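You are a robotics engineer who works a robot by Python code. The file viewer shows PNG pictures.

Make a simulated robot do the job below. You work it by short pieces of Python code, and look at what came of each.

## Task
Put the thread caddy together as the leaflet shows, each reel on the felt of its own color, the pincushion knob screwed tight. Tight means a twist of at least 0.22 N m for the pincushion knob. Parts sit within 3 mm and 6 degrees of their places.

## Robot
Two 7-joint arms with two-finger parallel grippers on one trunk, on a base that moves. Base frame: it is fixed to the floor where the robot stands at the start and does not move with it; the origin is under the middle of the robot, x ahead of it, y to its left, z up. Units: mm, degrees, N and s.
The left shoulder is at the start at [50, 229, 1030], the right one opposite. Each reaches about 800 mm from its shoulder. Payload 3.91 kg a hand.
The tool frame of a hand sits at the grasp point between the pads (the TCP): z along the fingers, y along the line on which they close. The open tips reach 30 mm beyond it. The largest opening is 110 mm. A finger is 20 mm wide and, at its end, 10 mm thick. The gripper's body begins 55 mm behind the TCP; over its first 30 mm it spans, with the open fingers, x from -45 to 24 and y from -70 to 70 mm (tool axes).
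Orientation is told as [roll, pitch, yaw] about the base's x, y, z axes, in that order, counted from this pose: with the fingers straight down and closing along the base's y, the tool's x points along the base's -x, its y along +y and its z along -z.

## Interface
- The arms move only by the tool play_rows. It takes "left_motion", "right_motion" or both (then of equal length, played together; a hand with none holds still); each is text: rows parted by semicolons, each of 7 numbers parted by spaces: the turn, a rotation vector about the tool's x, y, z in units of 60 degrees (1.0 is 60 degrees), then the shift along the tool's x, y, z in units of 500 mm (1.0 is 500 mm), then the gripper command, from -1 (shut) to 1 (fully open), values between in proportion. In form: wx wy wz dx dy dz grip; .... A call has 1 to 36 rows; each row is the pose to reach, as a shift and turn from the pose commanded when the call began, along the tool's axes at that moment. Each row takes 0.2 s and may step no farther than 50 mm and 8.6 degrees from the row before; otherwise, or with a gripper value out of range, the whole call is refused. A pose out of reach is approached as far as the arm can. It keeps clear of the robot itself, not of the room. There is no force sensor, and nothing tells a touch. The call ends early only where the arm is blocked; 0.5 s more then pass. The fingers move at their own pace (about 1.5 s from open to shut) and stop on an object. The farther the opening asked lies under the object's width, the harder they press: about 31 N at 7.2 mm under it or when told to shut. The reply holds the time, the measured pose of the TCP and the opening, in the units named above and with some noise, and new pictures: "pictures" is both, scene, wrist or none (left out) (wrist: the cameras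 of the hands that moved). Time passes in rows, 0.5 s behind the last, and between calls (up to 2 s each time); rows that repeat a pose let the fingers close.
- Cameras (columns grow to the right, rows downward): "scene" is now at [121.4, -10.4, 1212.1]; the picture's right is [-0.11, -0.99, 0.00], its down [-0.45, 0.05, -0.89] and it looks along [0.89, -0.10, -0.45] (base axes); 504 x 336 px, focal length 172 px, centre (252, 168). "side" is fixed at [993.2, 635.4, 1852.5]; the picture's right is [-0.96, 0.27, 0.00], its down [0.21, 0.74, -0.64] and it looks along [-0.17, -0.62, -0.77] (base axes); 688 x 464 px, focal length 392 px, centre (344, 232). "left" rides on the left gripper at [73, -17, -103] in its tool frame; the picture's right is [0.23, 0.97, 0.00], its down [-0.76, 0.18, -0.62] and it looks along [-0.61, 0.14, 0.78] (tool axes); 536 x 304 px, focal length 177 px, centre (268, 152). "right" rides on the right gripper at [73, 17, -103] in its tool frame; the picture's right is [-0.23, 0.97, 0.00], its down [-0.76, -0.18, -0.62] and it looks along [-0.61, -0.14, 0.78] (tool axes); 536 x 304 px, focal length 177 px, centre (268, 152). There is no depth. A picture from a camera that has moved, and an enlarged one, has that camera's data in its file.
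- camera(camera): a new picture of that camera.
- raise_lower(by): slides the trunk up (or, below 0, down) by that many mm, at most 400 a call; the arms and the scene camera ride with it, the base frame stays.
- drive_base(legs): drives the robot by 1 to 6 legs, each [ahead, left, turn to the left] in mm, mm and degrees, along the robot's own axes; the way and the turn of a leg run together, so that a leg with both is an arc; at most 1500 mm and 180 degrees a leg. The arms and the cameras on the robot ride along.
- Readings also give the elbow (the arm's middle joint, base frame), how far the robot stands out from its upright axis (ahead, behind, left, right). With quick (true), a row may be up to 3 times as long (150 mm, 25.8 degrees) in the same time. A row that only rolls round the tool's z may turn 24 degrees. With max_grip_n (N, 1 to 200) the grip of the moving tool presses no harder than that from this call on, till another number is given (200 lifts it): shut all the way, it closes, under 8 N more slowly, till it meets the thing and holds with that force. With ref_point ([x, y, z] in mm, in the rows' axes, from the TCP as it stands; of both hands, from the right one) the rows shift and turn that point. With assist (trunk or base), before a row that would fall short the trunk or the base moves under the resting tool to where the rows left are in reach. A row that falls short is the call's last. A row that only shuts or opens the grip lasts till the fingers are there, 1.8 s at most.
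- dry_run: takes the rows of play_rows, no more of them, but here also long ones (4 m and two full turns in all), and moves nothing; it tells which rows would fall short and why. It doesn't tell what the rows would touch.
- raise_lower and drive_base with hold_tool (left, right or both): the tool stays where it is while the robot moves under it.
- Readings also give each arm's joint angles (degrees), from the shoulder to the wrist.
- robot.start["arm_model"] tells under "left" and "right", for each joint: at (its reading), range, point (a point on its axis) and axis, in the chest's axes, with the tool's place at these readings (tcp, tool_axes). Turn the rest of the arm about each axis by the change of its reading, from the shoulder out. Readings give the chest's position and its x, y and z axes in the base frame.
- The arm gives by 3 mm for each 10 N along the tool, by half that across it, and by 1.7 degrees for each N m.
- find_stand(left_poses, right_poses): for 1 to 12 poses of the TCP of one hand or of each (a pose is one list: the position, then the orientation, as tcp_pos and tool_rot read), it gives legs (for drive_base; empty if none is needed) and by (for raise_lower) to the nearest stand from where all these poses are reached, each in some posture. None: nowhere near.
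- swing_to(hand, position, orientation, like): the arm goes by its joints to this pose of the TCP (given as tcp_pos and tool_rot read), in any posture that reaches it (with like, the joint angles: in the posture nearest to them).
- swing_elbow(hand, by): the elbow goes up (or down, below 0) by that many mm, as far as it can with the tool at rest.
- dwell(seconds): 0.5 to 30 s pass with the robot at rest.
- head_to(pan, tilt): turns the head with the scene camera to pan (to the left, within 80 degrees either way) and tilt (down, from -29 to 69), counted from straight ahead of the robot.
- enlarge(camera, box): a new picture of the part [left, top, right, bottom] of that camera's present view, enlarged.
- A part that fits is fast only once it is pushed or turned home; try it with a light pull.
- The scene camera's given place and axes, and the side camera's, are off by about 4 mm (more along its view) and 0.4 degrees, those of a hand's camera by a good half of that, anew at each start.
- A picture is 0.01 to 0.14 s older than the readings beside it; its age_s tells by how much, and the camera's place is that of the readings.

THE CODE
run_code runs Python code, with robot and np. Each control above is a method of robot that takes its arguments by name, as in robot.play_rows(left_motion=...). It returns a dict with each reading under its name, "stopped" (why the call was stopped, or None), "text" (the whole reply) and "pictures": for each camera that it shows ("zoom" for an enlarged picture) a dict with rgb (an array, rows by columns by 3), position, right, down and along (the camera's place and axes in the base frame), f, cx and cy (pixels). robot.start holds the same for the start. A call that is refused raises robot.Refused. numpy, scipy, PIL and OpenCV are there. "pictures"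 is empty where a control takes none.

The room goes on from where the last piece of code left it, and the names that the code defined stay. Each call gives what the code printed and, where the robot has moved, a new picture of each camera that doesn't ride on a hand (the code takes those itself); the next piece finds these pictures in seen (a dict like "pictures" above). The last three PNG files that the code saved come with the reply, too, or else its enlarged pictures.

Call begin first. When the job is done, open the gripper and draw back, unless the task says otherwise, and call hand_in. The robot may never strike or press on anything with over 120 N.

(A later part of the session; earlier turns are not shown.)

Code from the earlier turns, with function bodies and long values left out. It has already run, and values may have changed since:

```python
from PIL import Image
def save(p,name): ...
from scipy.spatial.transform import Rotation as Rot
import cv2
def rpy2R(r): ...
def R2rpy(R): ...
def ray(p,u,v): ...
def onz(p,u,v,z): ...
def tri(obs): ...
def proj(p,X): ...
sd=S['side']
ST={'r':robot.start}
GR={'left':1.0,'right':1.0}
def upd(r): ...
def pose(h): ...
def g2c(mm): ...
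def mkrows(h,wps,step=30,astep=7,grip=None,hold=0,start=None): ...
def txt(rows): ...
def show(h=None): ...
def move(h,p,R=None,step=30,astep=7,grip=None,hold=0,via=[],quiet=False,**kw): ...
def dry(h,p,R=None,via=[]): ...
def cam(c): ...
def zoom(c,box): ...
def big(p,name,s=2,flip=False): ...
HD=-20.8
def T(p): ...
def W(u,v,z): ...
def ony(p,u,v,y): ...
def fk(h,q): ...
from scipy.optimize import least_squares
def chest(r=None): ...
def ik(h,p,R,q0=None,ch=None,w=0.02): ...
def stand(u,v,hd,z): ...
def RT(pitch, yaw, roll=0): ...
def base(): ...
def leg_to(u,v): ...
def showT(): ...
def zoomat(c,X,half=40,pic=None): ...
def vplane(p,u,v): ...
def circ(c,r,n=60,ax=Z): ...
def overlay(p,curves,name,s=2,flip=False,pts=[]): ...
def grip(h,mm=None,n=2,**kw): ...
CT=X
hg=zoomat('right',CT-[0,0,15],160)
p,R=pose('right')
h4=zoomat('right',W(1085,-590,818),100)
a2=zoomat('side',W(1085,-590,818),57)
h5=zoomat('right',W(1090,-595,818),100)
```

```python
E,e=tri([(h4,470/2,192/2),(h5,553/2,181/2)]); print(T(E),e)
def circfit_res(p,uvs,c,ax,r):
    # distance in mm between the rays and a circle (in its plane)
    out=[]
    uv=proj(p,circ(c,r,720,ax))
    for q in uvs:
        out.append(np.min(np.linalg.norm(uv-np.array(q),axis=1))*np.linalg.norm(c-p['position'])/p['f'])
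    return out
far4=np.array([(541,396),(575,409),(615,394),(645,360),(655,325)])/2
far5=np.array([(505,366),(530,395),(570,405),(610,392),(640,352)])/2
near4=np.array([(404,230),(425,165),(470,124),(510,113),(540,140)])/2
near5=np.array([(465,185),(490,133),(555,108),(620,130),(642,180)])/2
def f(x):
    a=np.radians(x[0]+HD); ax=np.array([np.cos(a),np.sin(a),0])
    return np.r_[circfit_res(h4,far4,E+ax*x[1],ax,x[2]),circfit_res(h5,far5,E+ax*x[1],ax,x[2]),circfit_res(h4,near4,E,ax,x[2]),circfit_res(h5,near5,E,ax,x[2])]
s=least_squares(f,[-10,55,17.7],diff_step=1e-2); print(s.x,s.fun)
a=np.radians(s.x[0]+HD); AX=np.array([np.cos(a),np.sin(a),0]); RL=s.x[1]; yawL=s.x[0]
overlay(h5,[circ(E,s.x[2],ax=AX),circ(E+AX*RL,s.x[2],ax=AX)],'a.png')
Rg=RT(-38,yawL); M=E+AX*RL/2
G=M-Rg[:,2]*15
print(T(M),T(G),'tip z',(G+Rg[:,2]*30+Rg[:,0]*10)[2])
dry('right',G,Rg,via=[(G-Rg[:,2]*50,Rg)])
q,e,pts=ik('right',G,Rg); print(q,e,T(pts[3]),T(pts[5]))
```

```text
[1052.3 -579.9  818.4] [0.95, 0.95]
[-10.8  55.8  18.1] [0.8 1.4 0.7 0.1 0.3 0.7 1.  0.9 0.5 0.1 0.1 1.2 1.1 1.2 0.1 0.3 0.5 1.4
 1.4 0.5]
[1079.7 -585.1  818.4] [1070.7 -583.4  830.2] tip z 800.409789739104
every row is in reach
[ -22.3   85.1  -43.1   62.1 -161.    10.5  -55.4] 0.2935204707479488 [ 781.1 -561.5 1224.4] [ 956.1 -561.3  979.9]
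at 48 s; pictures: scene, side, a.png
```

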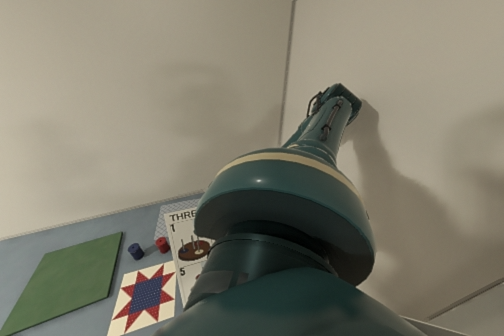

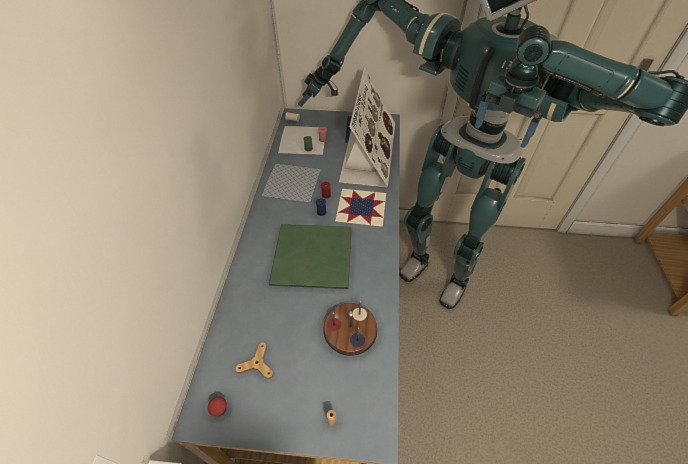

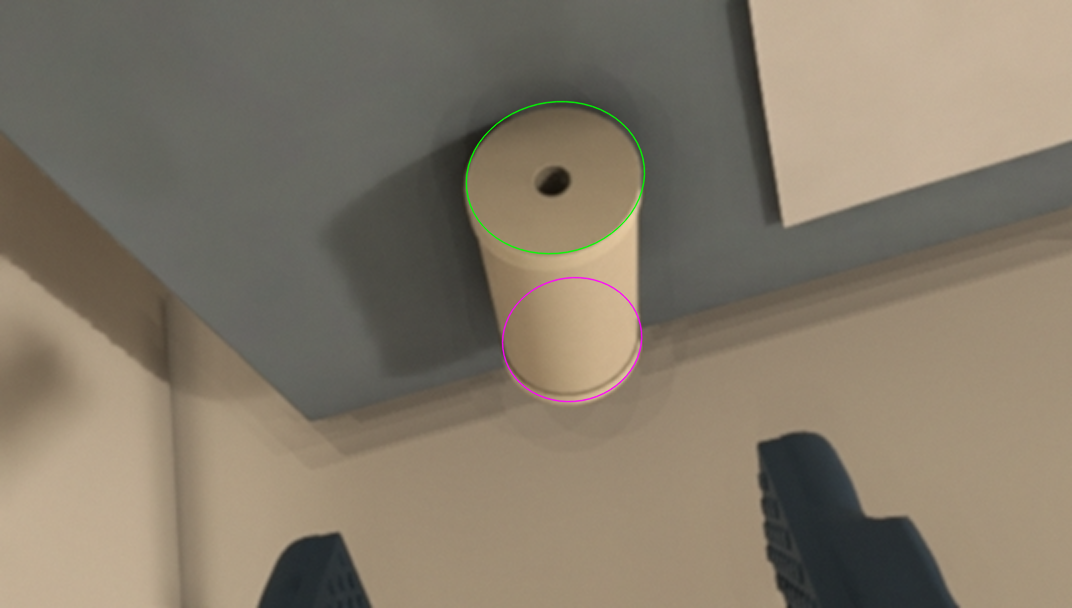

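```python
Rg=RT(-32,yawL); G=M-Rg[:,2]*18
print(T(G),'tip z',(G+Rg[:,2]*30+Rg[:,0]*10)[2])
r=move('right',G-Rg[:,2]*40,Rg,grip=g2c(56),step=12,astep=3,hold=1,quiet=True); showT()
h6=zoomat('right',M,120)
overlay(h6,[circ(E,18,ax=AX),circ(E+AX*RL,18,ax=AX)],'a.png')
```

```text
[1070.4 -583.3  833.7] tip z 802.9107960002523
baseT [ 317.  -290.1    0. ] 54.4 chest z 1268.7 stands [415.0, 295.0, 490.0, 804.0]
left tcpT [ 391.3  108.9 1296.5] rot [ 0.1  0.  54.7] elbowT [ 105.8  156.4 1405.2] J [125.5, 44.0, -91.5, 107.8, -58.0, 103.6, -112.6] gap 110.0
right tcpT [1050.1 -580.5  870.6] rot [  0.  -31.7 -11. ] elbowT [ 777.4 -569.9 1274.6] J [34.9, 95.9, -100.8, 72.6, -126.6, 10.0, -86.7] gap 55.6
at 50 s; pictures: scene, side, a.png
```

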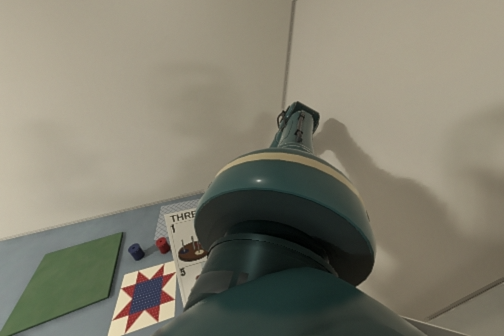

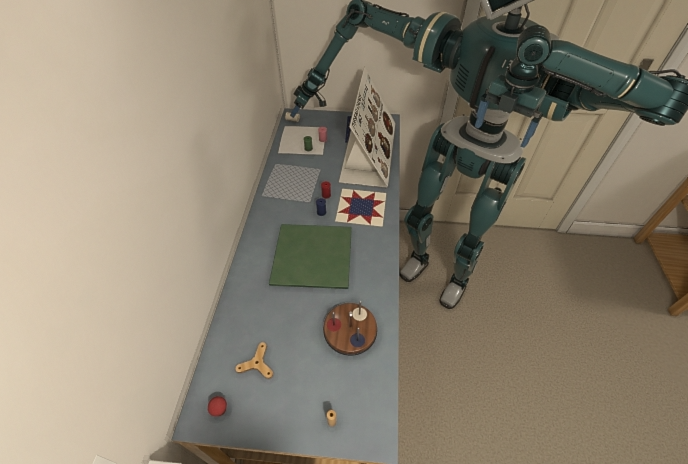

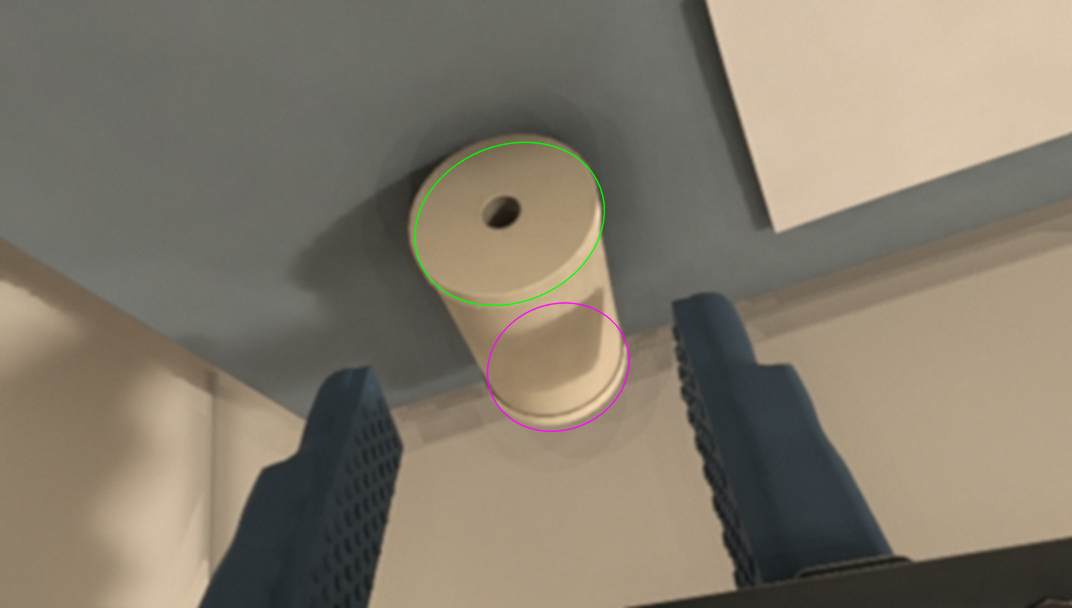

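```python
r=move('right',G,Rg,step=6,astep=3,hold=1,quiet=True); showT()
r=grip('right',None,n=3,max_grip_n=25)
g1=zoomat('right',M,140); big(g1,'a.png',2)
GZ_cream=pose('right')
r=upd(robot.dwell(seconds=1)); print(r['right_finger_gap'])
r=move('right',pose('right')[0]+[0,0,12],Rg,step=4,hold=2,quiet=True); print(r['right_finger_gap'])
g2=zoomat('right',M+[0,0,12],140); big(g2,'b.png',2)
big(zoomat('side',M,57),'c.png',1.5)
```

```text
baseT [ 317.  -290.1    0. ] 54.4 chest z 1268.6 stands [415.0, 295.0, 490.0, 822.0]
left tcpT [ 391.7  108.9 1296.4] rot [ 0.1  0.  54.7] elbowT [ 105.8  156.4 1405.2] J [125.5, 44.0, -91.5, 107.8, -58.0, 103.6, -112.6] gap 110.0
right tcpT [1070.9 -584.   831.2] rot [ -0.1 -32.4 -10.8] elbowT [ 792.1 -548.6 1233.6] J [32.0, 86.7, -102.2, 59.7, -114.0, 5.3, -96.1] gap 55.6
right gap 34.7 T [1070.8 -583.9  831.3] [ -0.1 -32.4 -10.6]
34.7
34.7
at 56 s; pictures: scene, side, a.png, b.png, c.png
```

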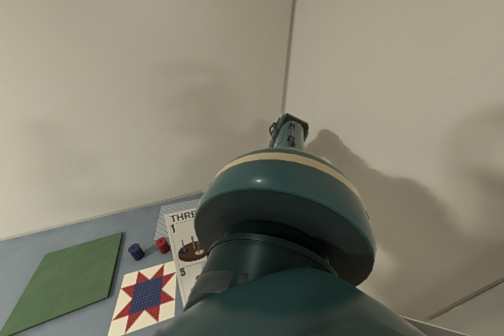

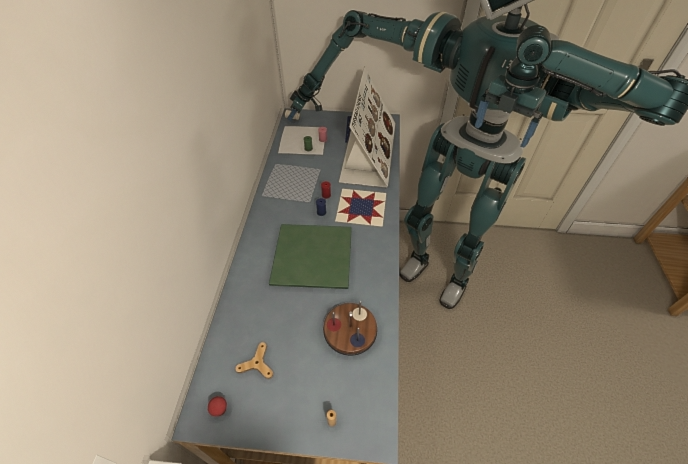

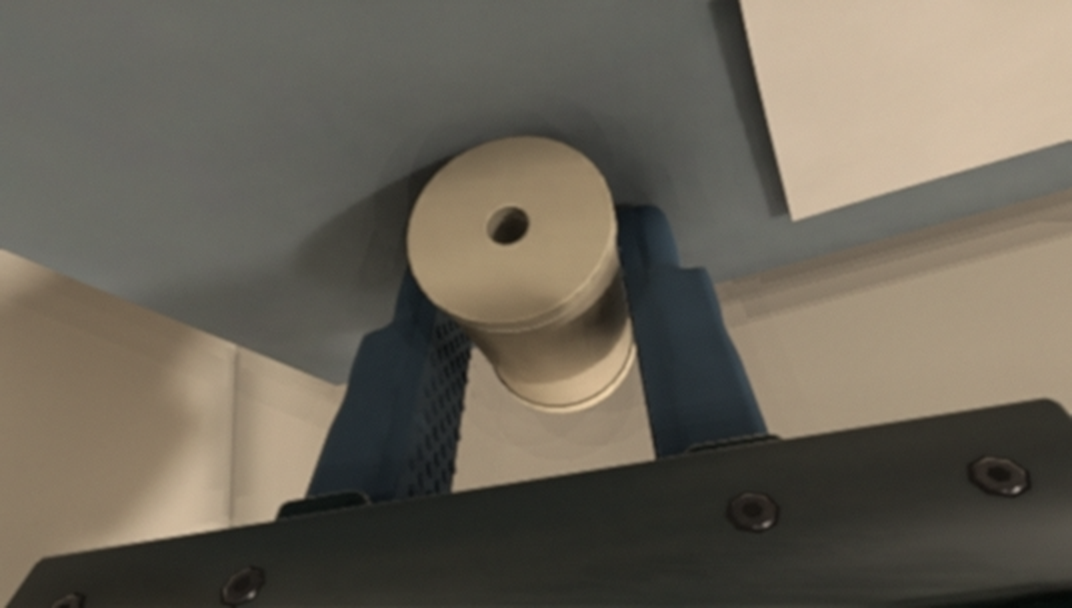

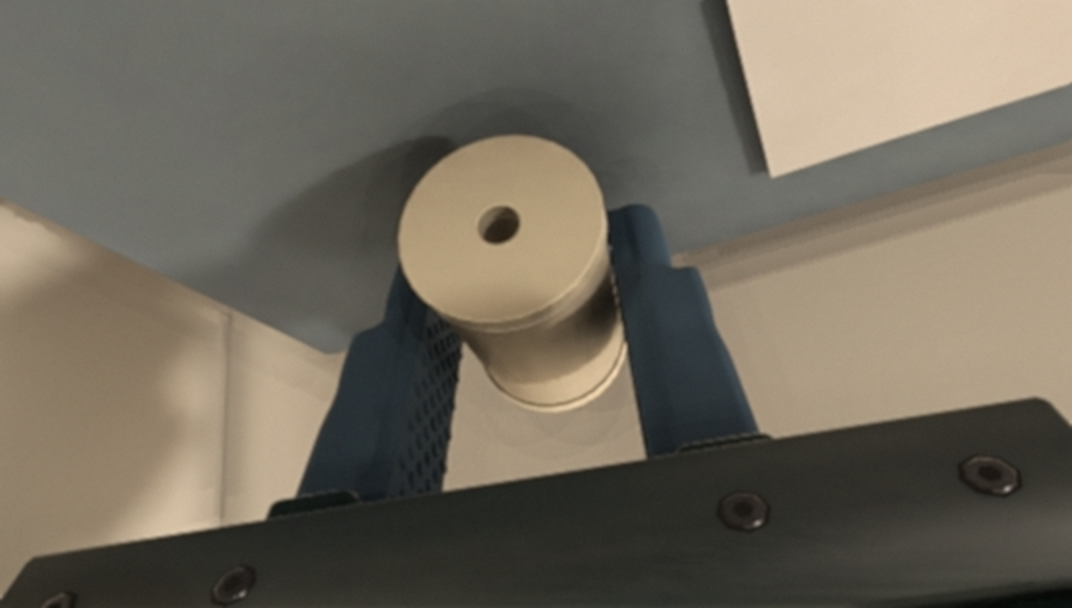

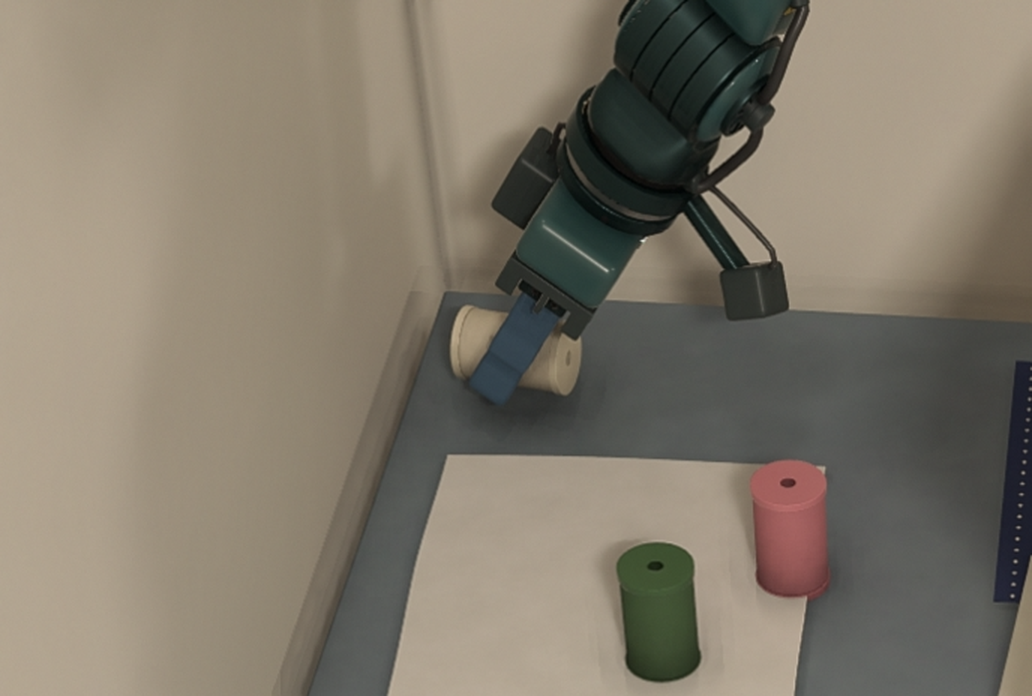

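```python
def inhand(h,half=140,c=(0,0,15)):
    # fixed enlarged box around a tool point
    p=robot.start['pictures'][h]; P=np.array(robot.start[h+'_tcp_pos'])+rpy2R(robot.start[h+'_tool_rot'])@np.array(c,float)
    uv=proj(p,P); hw=half;hh=half*304/536
    x0=np.clip(uv[0]-hw,0,536-2*hw); y0=np.clip(uv[1]-hh,0,304-2*hh)
    return zoom(h,[round(x0),round(y0),round(x0)+2*hw,round(y0)+2*hh])
def side_by_side(ps,name,s=1):
    Image.fromarray(np.hstack([cv2.resize(p['rgb'],None,fx=s,fy=s,interpolation=cv2.INTER_CUBIC) for p in ps])).save(name)
i0=inhand('right',100)
r=move('right',W(1040,-570,860),RT(-32,-15),step=8,astep=3,quiet=True); print(r['right_finger_gap'])
r=upd(robot.dwell(seconds=3)); showT()
i1=inhand('right',100)
side_by_side([i0,i1],'a.png')
```

```text
34.7
baseT [ 317.  -290.1    0. ] 54.4 chest z 1268.6 stands [415.0, 295.0, 490.0, 783.0]
left tcpT [ 391.6  108.8 1296.4] rot [ 0.1  0.  54.7] elbowT [ 105.8  156.4 1405.2] J [125.5, 44.0, -91.5, 107.8, -58.0, 103.6, -112.6] gap 110.0
right tcpT [1039.3 -568.4  859.5] rot [  0.1 -32.  -15. ] elbowT [ 780.1 -568.8 1271.9] J [36.7, 95.2, -101.8, 75.9, -136.7, 15.4, -73.2] gap 34.7
at 60 s; pictures: scene, side, a.png
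```

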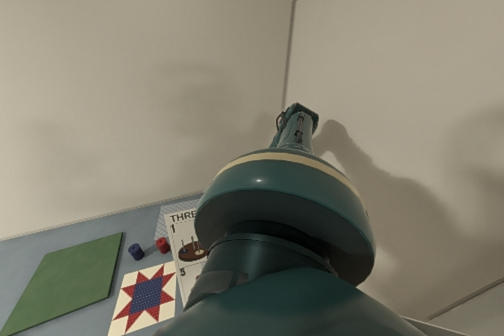

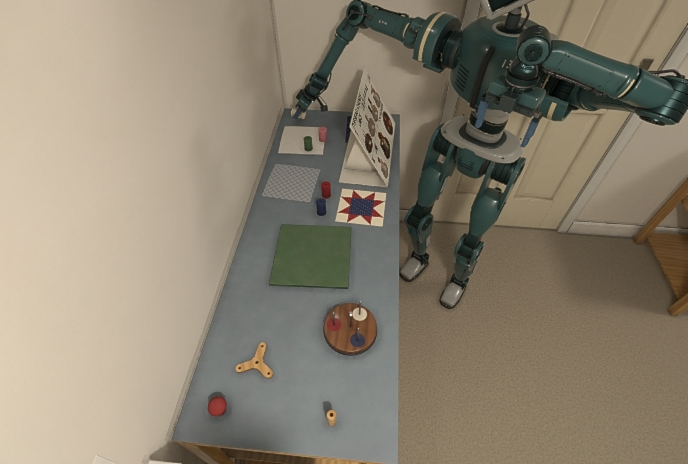

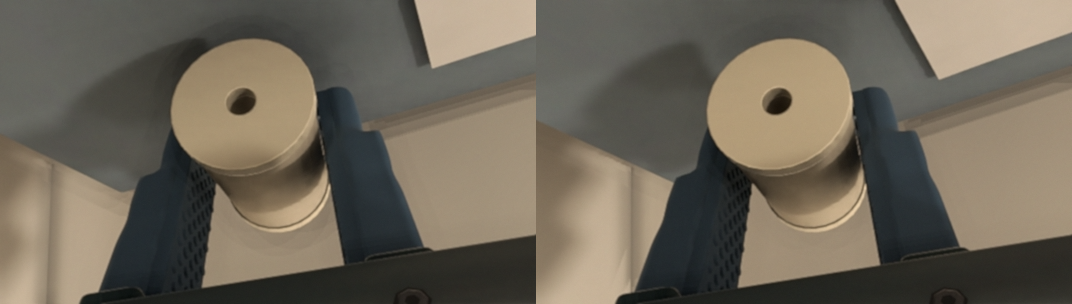

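```python
r=move('right',W(1000,-440,1120),RT(-30,-15),via=[(W(1025,-540,960),RT(-32,-25))],step=20,astep=4,quiet=True); showT()
r=move('right',W(800,-80,1180),RT(-25,40),via=[(W(930,-280,1180),RT(-25,10))],step=25,astep=4,quiet=True); showT()
i1=inhand('right',100)
side_by_side([i0,i1],'a.png')
```

```text
baseT [ 317.  -290.1    0. ] 54.4 chest z 1268.4 stands [415.0, 295.0, 489.0, 675.0]
left tcpT [ 391.7  108.7 1296.5] rot [ 0.1  0.  54.7] elbowT [ 105.8  156.4 1405.2] J [125.6, 43.9, -91.5, 107.7, -58.0, 103.6, -112.6] gap 110.0
right tcpT [1000.  -439.9 1117.9] rot [ -0.5 -30.  -14.8] elbowT [ 704.5 -619.1 1374.9] J [45.0, 119.7, -61.7, 111.2, -105.7, 61.3, -103.2] gap 34.7
baseT [ 317.  -290.1    0. ] 54.4 chest z 1265.0 stands [480.0, 295.0, 488.0, 555.0]
left tcpT [ 391.3  109.9 1296.5] rot [ 0.1 -0.1 54.7] elbowT [ 106.8  156.  1403.5] J [125.9, 43.7, -91.3, 107.1, -57.6, 104.1, -112.8] gap 110.0
right tcpT [ 800.3  -78.6 1181.5] rot [  0.  -25.   39.9] elbowT [ 838.4 -385.3 1232.7] J [76.5, 58.3, -55.6, 120.2, -109.6, 105.2, -112.7] gap 34.7
at 68 s; pictures: scene, side, a.png
```

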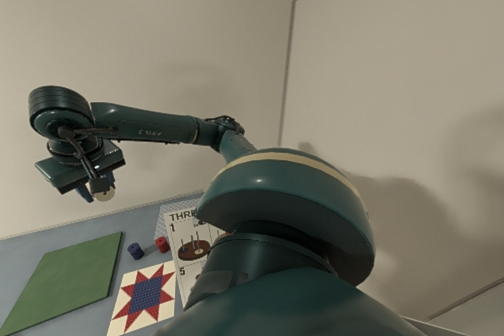

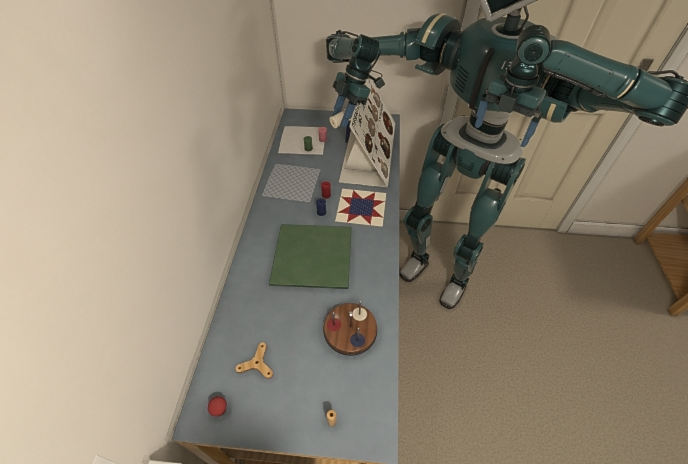

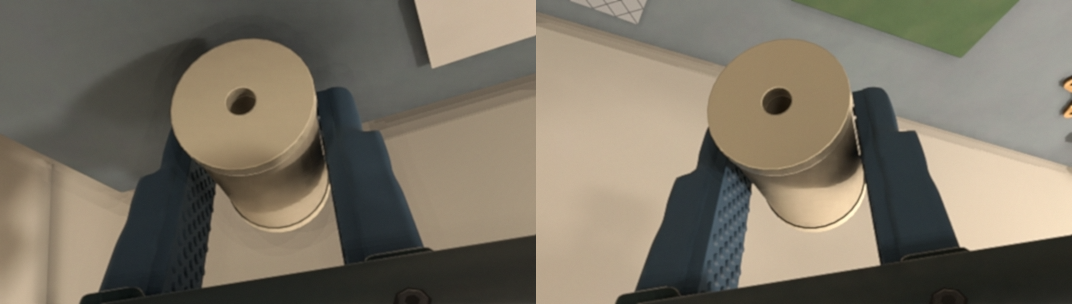

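```python
r=upd(robot.drive_base(legs=[leg_to(270,-200)]))
r=upd(robot.drive_base(legs=[leg_to(260,400)]))
r=upd(robot.drive_base(legs=[[0,0,HD-base()[1]]])); showT()
r=upd(robot.head_to(pan=0,tilt=50))
```

```text
baseT [256.1 392.1   0. ] 0.2 chest z 1264.5 stands [480.0, 295.0, 488.0, 555.0]
left tcpT [ 627.2  560.8 1297.9] rot [0.1 0.  0.3] elbowT [ 496.5  820.7 1401.8] J [125.9, 43.7, -91.3, 107.1, -57.6, 104.2, -112.8] gap 110.0
right tcpT [ 711.4  117.9 1182.5] rot [  0.1 -25.  -14.5] elbowT [ 485.6  -93.9 1233.9] J [76.4, 58.3, -55.5, 120.3, -109.6, 105.2, -112.7] gap 34.7
at 78 s; pictures: scene, side
```

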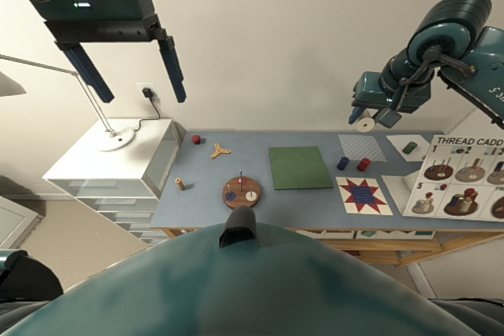

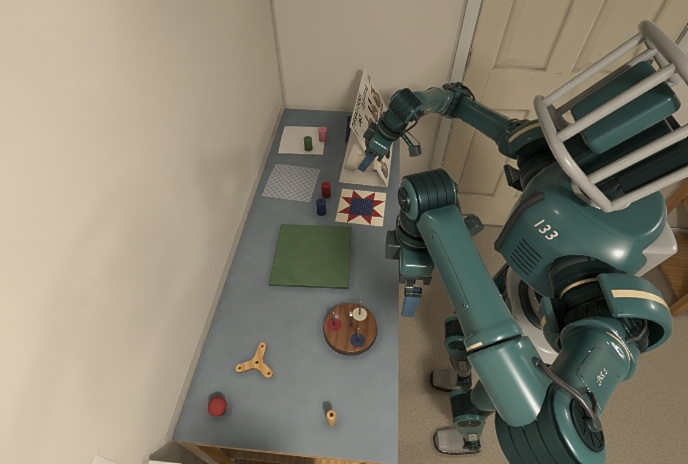

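```python
r=upd(robot.head_to(pan=40,tilt=35)); c1=r['pictures']['scene']
r=upd(robot.raise_lower(by=-140)); showT()
c2=cam('scene'); side_by_side([c1,c2],'a.png',1.5)
a_t=GZ_cream[1].T@AX; print(a_t)
for yaw in (0,20,35):
    Rp=RT(-57.6,yaw,180)
    q,e,pts=ik('right',W(790,200,850),Rp,q0=[60,40,-40,100,-80,40,70]); print(yaw,q,e,T(pts[3]),T(pts[5]))
```

```text
baseT [256.1 392.1   0. ] 0.2 chest z 1125.4 stands [480.0, 295.0, 489.0, 555.0]
left tcpT [ 627.1  560.8 1157.8] rot [ 0.  -0.1  0.3] elbowT [ 497.6  820.4 1265.9] J [126.0, 43.7, -91.3, 107.1, -57.6, 104.2, -112.7] gap 110.0
right tcpT [ 712.6  119.1 1042.1] rot [  0.  -25.  -14.5] elbowT [ 483.8  -90.1 1094.4] J [76.7, 58.4, -55.7, 120.2, -109.5, 105.2, -112.7] gap 34.7
[-0.8 -0.   0.5]
0 [ 107.3   28.7 -144.   112.8 -161.    59.   126.6] 28.20622189474274 [ 579.6   24.1 1192.6] [641.9 218.  971.3]
20 [  32.1   51.4  -52.1  112.3 -161.    43.2   45.1] 0.020844973904411743 [429.9 -70.6 957.8] [639.3 145.1 951.8]
35 [  41.8   57.8  -62.4  107.3 -136.6   27.3   23. ] 0.007599556811109214 [437.5 -90.7 997.1] [658.6 108.  951.8]
at 82 s; pictures: scene, side, a.png
```

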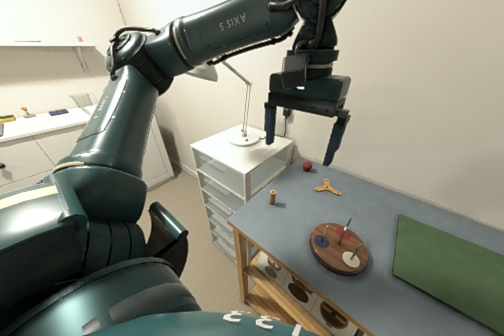

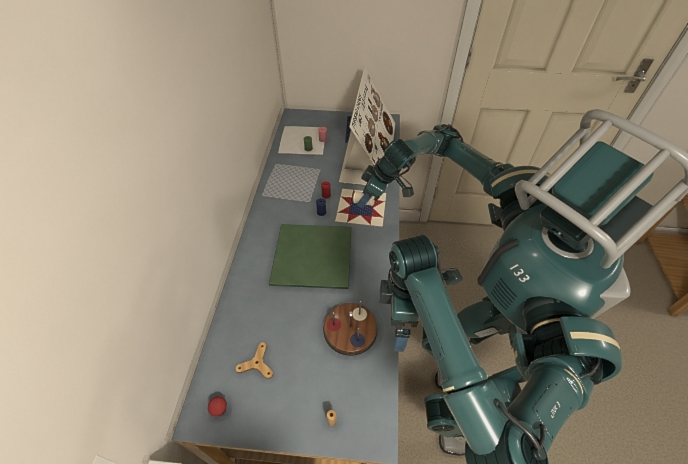

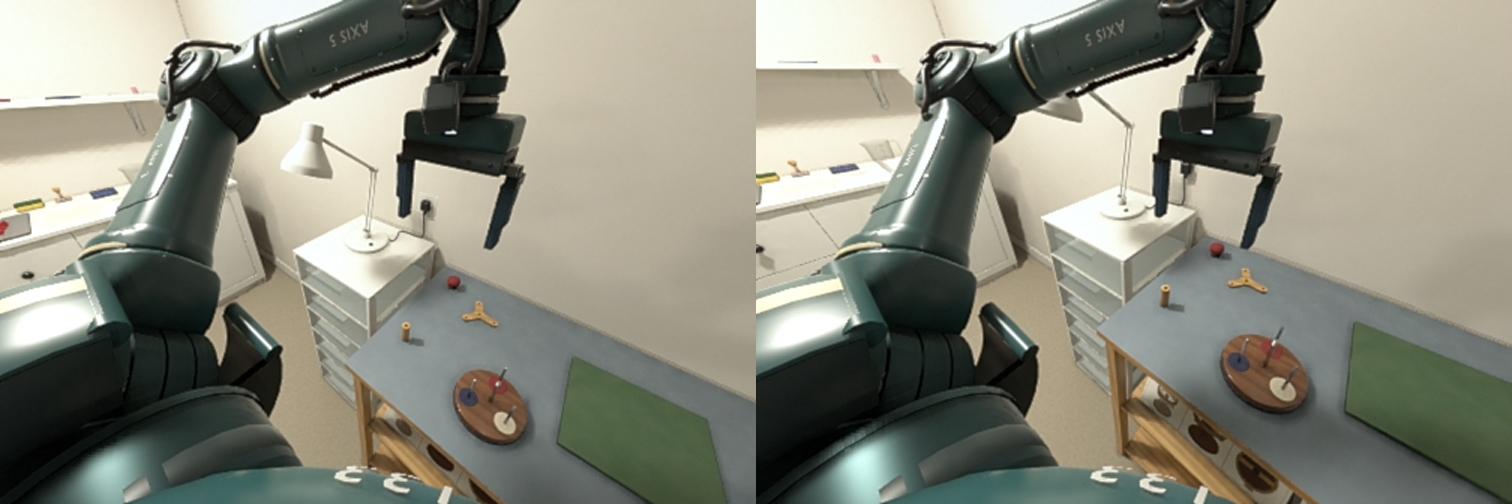

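```python
for n,a,b in [('lamp joint',(373,170),(1128-756,125)),('drawer near corner',(370,296),(1122-756,259)),('lamp base',(368,238),(1123-756,206)),('shade',(332,178),(1083-756,121)),('knob',(453,282),(1217-756,249))]:
    X,e=tri([(c1,a[0]/1.5,a[1]/1.5),(c2,b[0]/1.5,b[1]/1.5)]); print(n,T(X),e)
r=upd(robot.head_to(pan=-10,tilt=40))
r=move('right',W(790,200,980),RT(-35,35),step=25,astep=6,quiet=True); showT()
print(ST['r']['text'].split('\n')[11])
```

```text
lamp joint [1017.2 1033.8 1157.3] [0.9, 0.9]
drawer near corner [763.2 831.9 879.1] [4.26, 4.26]
lamp base [1001.3 1050.1  884.4] [0.41, 0.41]
shade [ 801.7  990.6 1195.7] [1.0, 1.0]
knob [1039.9  685.4  832.3] [0.91, 0.91]
baseT [256.1 392.1   0. ] 0.2 chest z 1125.4 stands [567.0, 295.0, 489.0, 537.0]
left tcpT [ 627.6  560.8 1157.3] rot [0.  0.  0.3] elbowT [ 496.3  822.4 1264.1] J [125.9, 43.7, -91.3, 107.1, -57.6, 104.1, -112.8] gap 110.0
right tcpT [790.  200.4 981.4] rot [  0.1 -35.2  35.1] elbowT [ 502.   -74.1 1054.5] J [67.2, 52.5, -58.5, 107.7, -108.6, 72.3, -164.6] gap 34.7
right joints allow a turn about the tool's z of: [360.0, -10.0]
at 86 s; pictures: scene, side
```

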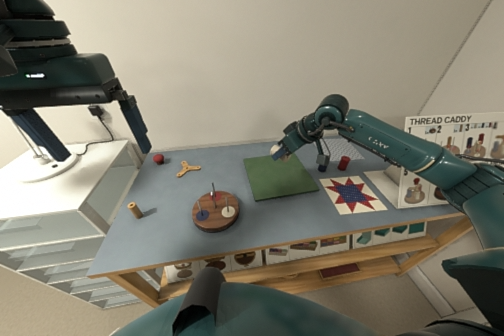

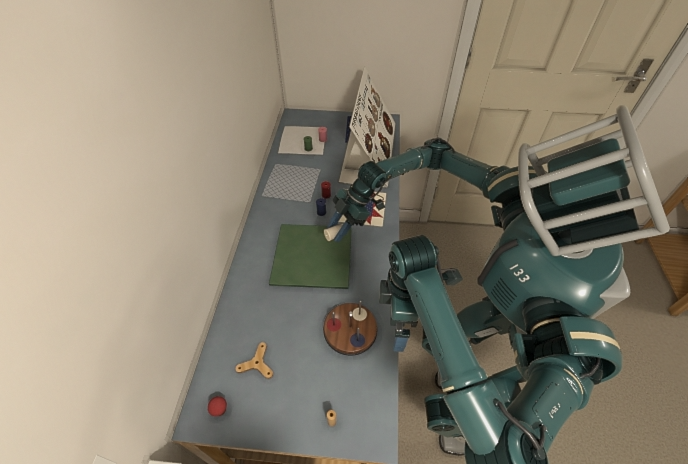

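```python
r=move('right',W(790,200,970),RT(-40,35,90),astep=8,quiet=True)
r=move('right',W(790,200,930),RT(-57.6,35,180),astep=7,quiet=True); showT()
i1=inhand('right',100); side_by_side([i0,i1],'a.png')
big(zoomat('scene',pose('right')[0],42),'b.png',2)
big(zoomat('side',pose('right')[0],57),'c.png',1.5)
```

```text
baseT [256.1 392.1   0. ] 0.2 chest z 1125.4 stands [571.0, 295.0, 489.0, 529.0]
left tcpT [ 627.6  560.9 1157.3] rot [0.  0.  0.3] elbowT [ 496.3  822.4 1264.1] J [125.9, 43.7, -91.3, 107.1, -57.6, 104.1, -112.8] gap 110.0
right tcpT [790.2 201.9 929.2] rot [   0.1   57.6 -144.8] elbowT [427.8 -66.  942.9] J [28.6, 48.5, -29.9, 114.1, -126.7, 51.1, 5.9] gap 34.7
at 92 s; pictures: scene, side, a.png, b.png, c.png
```

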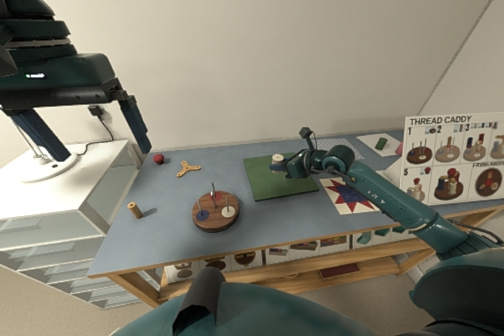

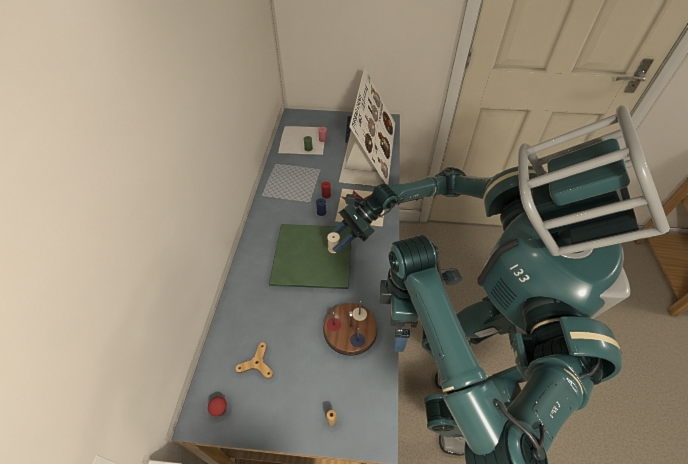

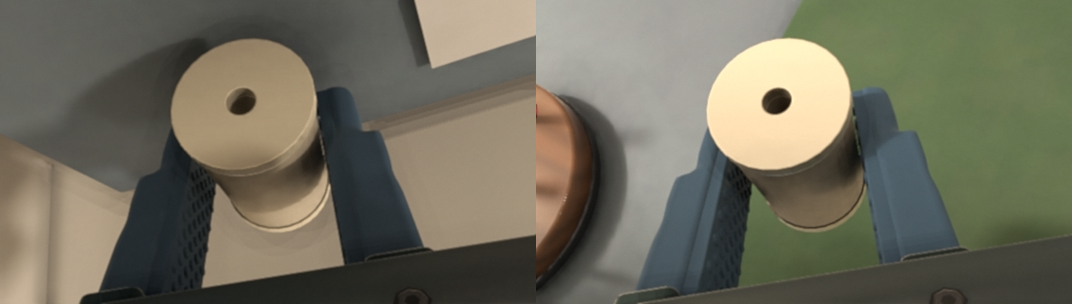

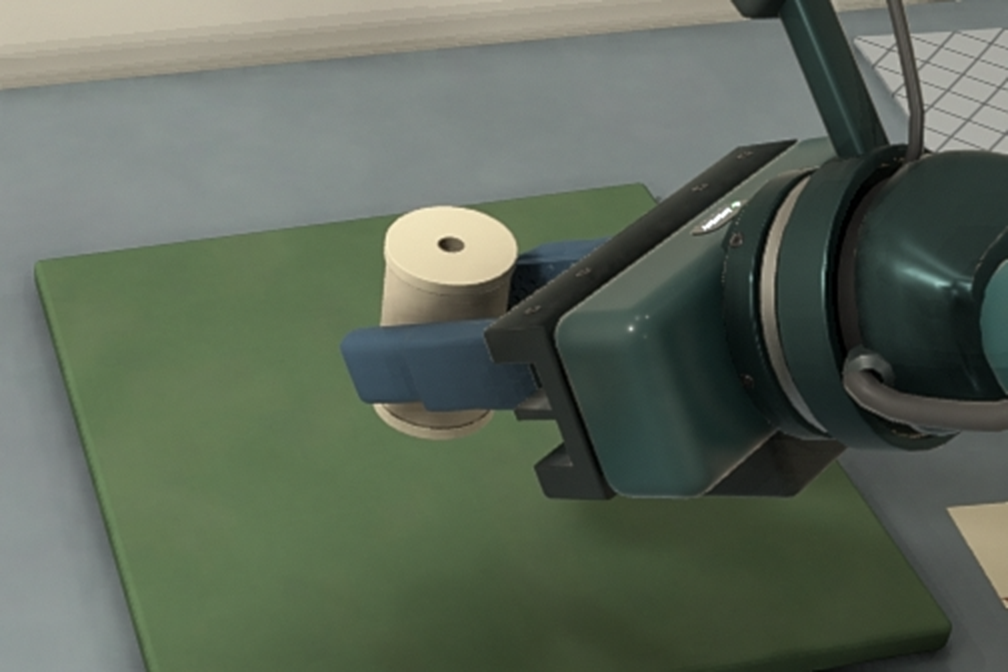

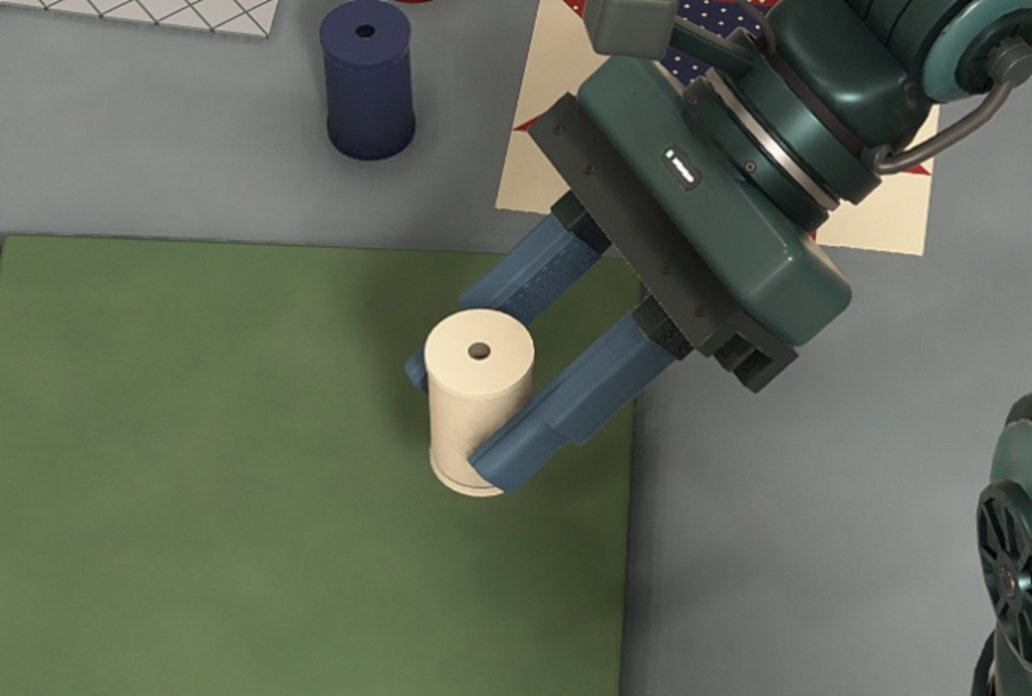

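```python
p,R=pose('right')
pg,Rgz=GZ_cream
print('centre in tool',Rgz.T@(M-pg))
hA=inhand('right',100)
C0=p+R@(Rgz.T@(M-pg)); ax=R@a_t
overlay(hA,[circ(C0-ax*28,18,ax=ax),circ(C0+ax*28,18,ax=ax)],'a.png')
m1=cam('right'); big(m1,'b.png',2)
r=move('right',W(790,200,870),RT(-57.6,35,180),step=12,quiet=True); showT()
m2=cam('right'); big(m2,'c.png',2)
```

```text
centre in tool [-0.7  0.5 15.7]
baseT [256.1 392.1   0. ] 0.2 chest z 1125.4 stands [570.0, 295.0, 489.0, 524.0]
left tcpT [ 627.6  560.8 1157.3] rot [0.  0.  0.3] elbowT [ 496.3  822.4 1264.1] J [125.9, 43.7, -91.3, 107.1, -57.6, 104.1, -112.8] gap 110.0
right tcpT [787.9 201.  871.7] rot [   0.3   57.7 -144.5] elbowT [409.5 -57.8 927.2] J [22.6, 47.1, -31.7, 109.7, -129.5, 43.1, 1.9] gap 34.7
at 93 s; pictures: scene, side, a.png, b.png, c.png
```

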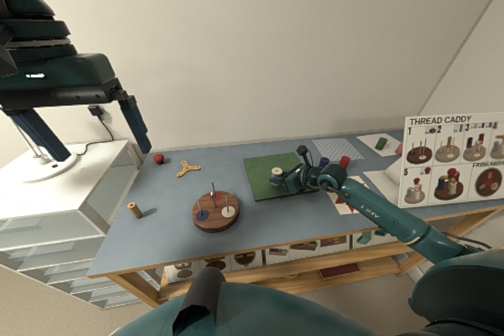

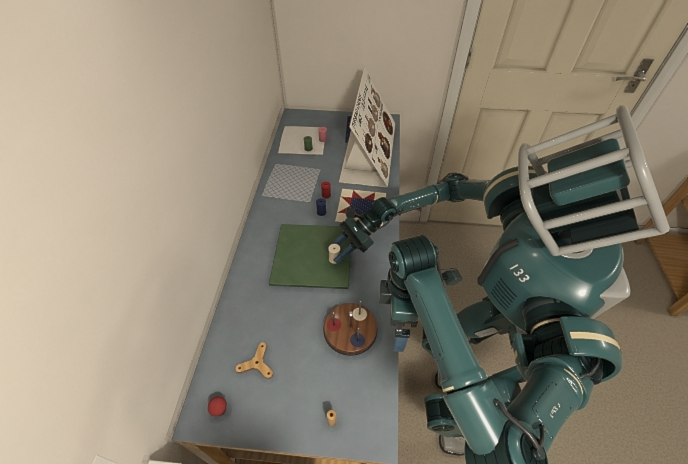

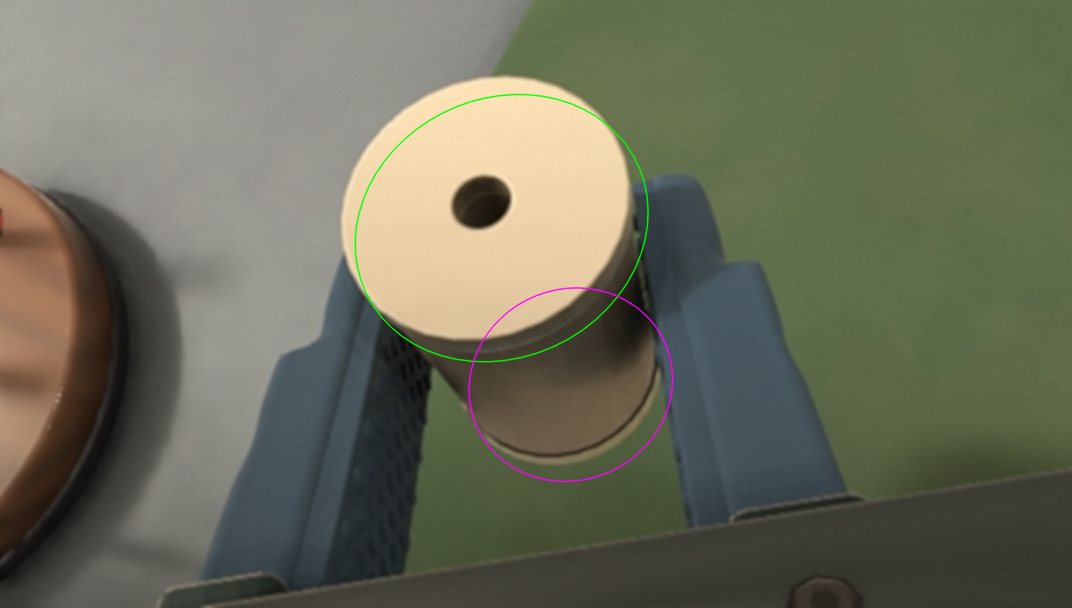

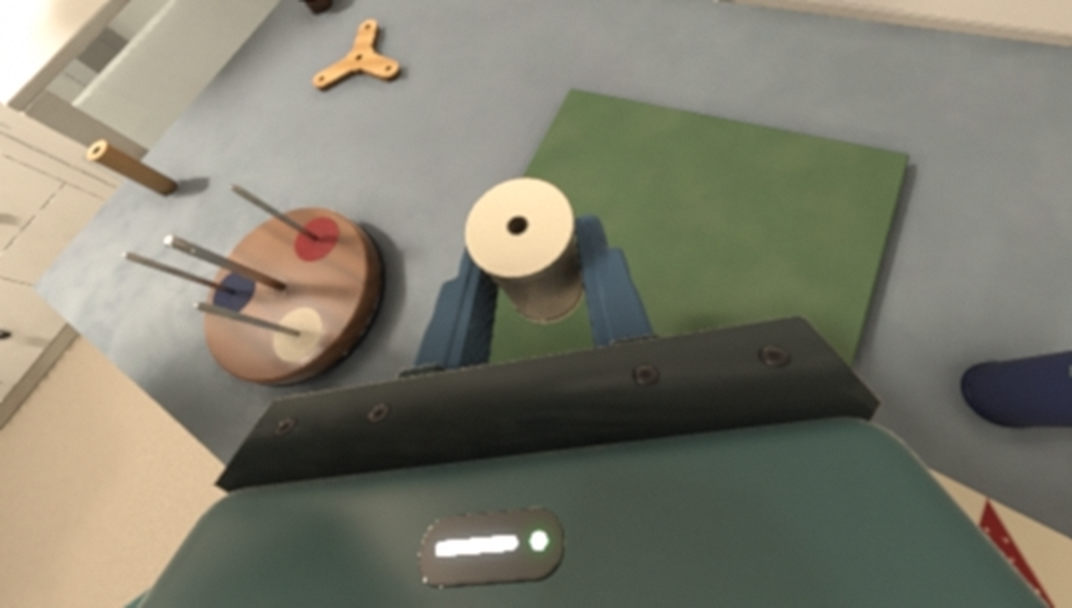

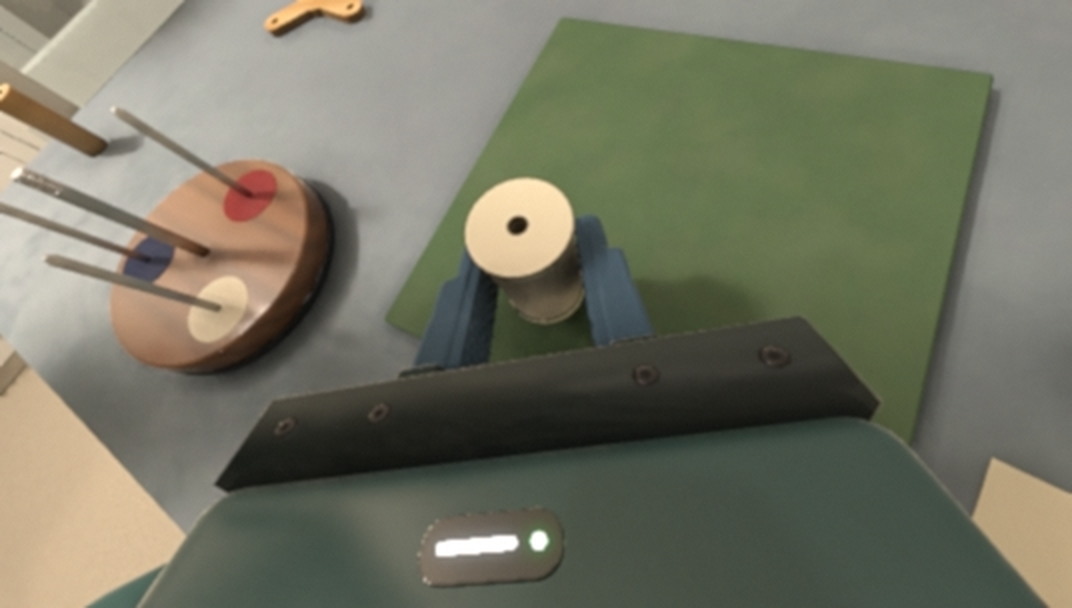

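```python
for a,b in [((571,90),(561,18)),((907,154),(991,74))]:
    X,e=tri([(m1,a[0]/2,a[1]/2),(m2,b[0]/2,b[1]/2)]); print(T(X),e)
Rp=RT(-57.6,35,180)
for z in (856,851):
    r=move('right',W(790,200,z),Rp,step=4,hold=1,quiet=True); print(z,T(pose('right')[0]),np.array(r['right_tool_rot']),r['right_finger_gap'])
big(zoomat('scene',pose('right')[0],42),'b.png',2)
big(zoomat('side',pose('right')[0],57),'c.png',1.5)
```

```text
[1000.5  306.1  807.3] [0.23, 0.23]
[1009.7   58.1  808.4] [0.67, 0.67]
856 [792.3 197.7 853.9] [  -0.2   57.3 -166.2] 34.7
851 [789.5 200.  850.7] [  -0.3   58.  -166.4] 34.7
at 95 s; pictures: scene, side, b.png, c.png
```

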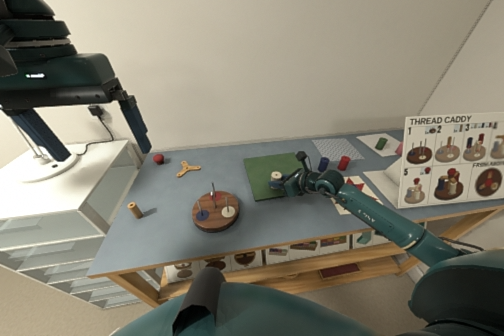

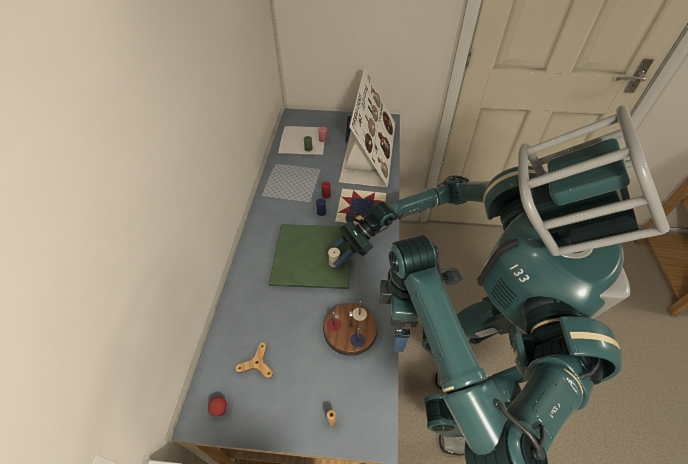

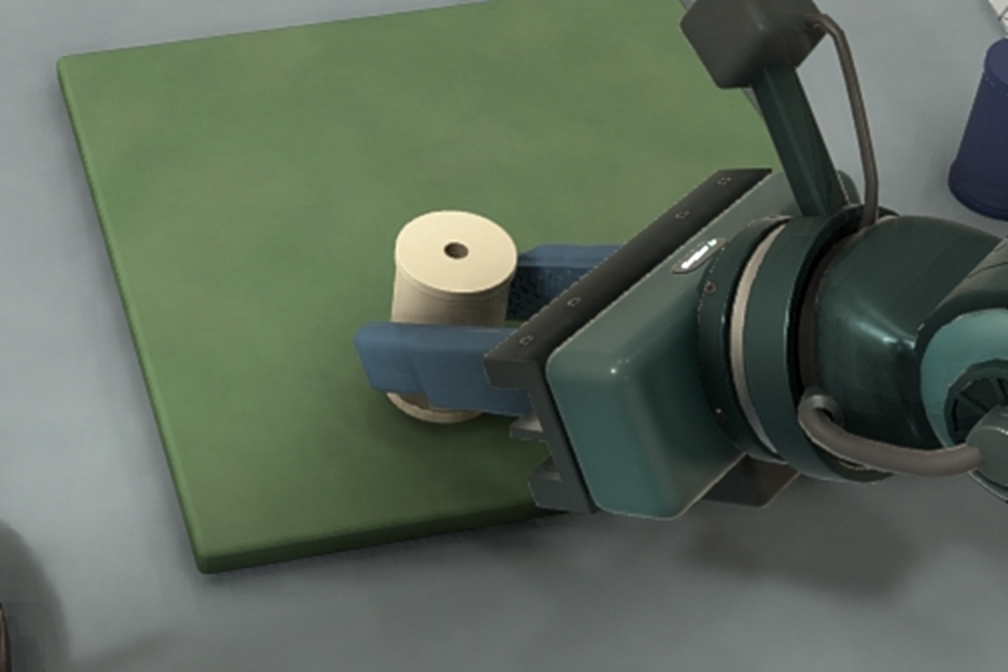

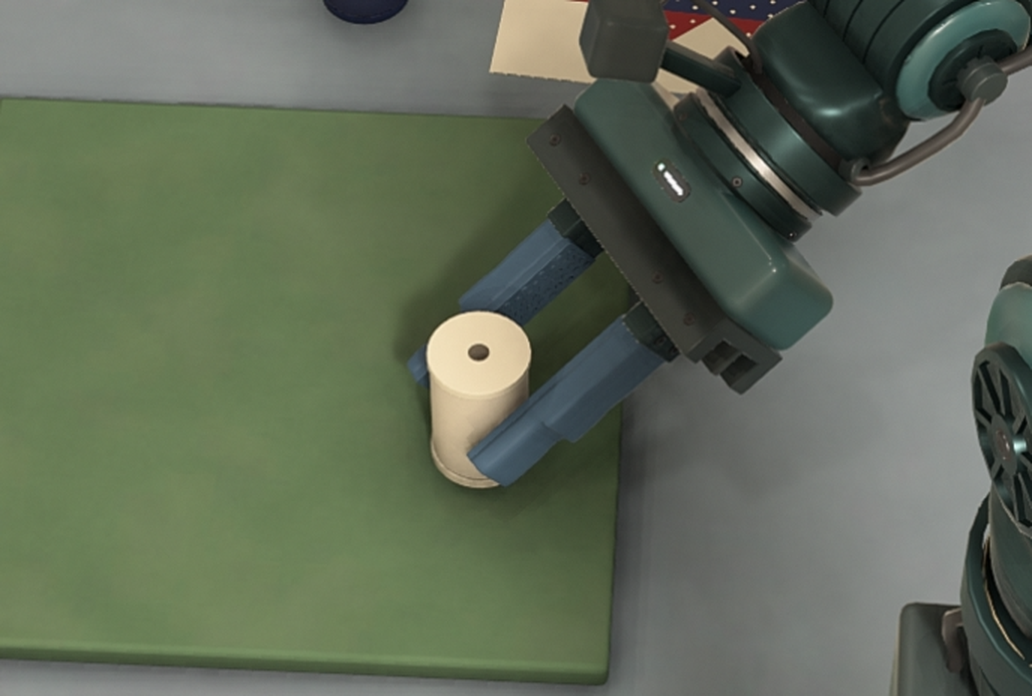

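```python
CMD={}
def sync(t=1.0):
    r=upd(robot.dwell(seconds=t))
    for h in ('left','right'): CMD[h]=pose(h)
def err(h):
    p,R=pose(h);pc,Rc=CMD[h]
    return T(p-pc),T(np.degrees(Rot.from_matrix(R@Rc.T).as_rotvec()))
def mv(h,p,R=None,step=25,astep=6,grip=None,hold=1,via=[],quiet=False,**kw):
    R=CMD[h][1] if R is None else R
    rows=mkrows(h,list(via)+[(p,R)],step,astep,grip,hold,start=CMD[h])
    assert len(rows)<=36,len(rows)
    if grip is not None: GR[h]=grip
    r=upd(robot.play_rows(**{h+'_motion':txt(rows)},**kw))
    CMD[h]=(np.array(p,float),R)
    e=err(h)
    if r['stopped'] or np.linalg.norm(e[0])>8: 
        print('resync',h,e); CMD[h]=pose(h)
    if not quiet:
        print(h,'T',T(pose(h)[0]),'err',e[0],np.array2string(e[1],precision=2),'gap',r[h+'_finger_gap'],'elb',T(np.array(r[h+'_elbow'])),'J',r[h+'_joint angles'])
    return r
def rel(h,du=0,dv=0,dz=0,**kw): return mv(h,CMD[h][0]+W(du,dv,dz),**kw)
for i in range(3):
    r=upd(robot.dwell(seconds=0.5)); print(r['right_tcp_pos'],r['right_tool_rot'],r['chest position'])
sync(0.5)
for i in range(3): rel('right',dz=-1.7,hold=2)
i1=inhand('right',100); side_by_side([i0,i1],'a.png')
big(zoomat('side',pose('right')[0],57),'c.png',1.5)
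```

```text
[809.2, -93.4, 851.0] [-0.5, 58.0, -166.1] [379.9, 273.1, 1125.4]
[809.3, -93.5, 851.1] [-0.3, 58.0, -166.2] [379.9, 273.1, 1125.4]
[809.3, -93.5, 851.1] [-0.3, 58.0, -166.2] [379.9, 273.1, 1125.4]
right T [788.4 199.3 848.2] err [-1.3 -0.7 -1.2] [0. 0. 0.] gap 34.7 elb [401.8 -54.  922.2] J [20.6, 46.0, -32.2, 107.5, -130.7, 39.9, 0.8]
right T [787.5 199.1 848.3] err [-2.2 -0.9  0.6] [0. 0. 0.] gap 34.7 elb [401.8 -54.  922.2] J [20.5, 45.9, -32.3, 107.4, -130.7, 39.8, 0.7]
right T [787.4 199.1 848.2] err [-2.3 -0.9  2.2] [-0.04 -0.03 -0.08] gap 34.7 elb [401.8 -54.  922.2] J [20.4, 45.9, -32.2, 107.3, -130.7, 39.6, 0.6]
at 99 s; pictures: scene, side, a.png, c.png
```

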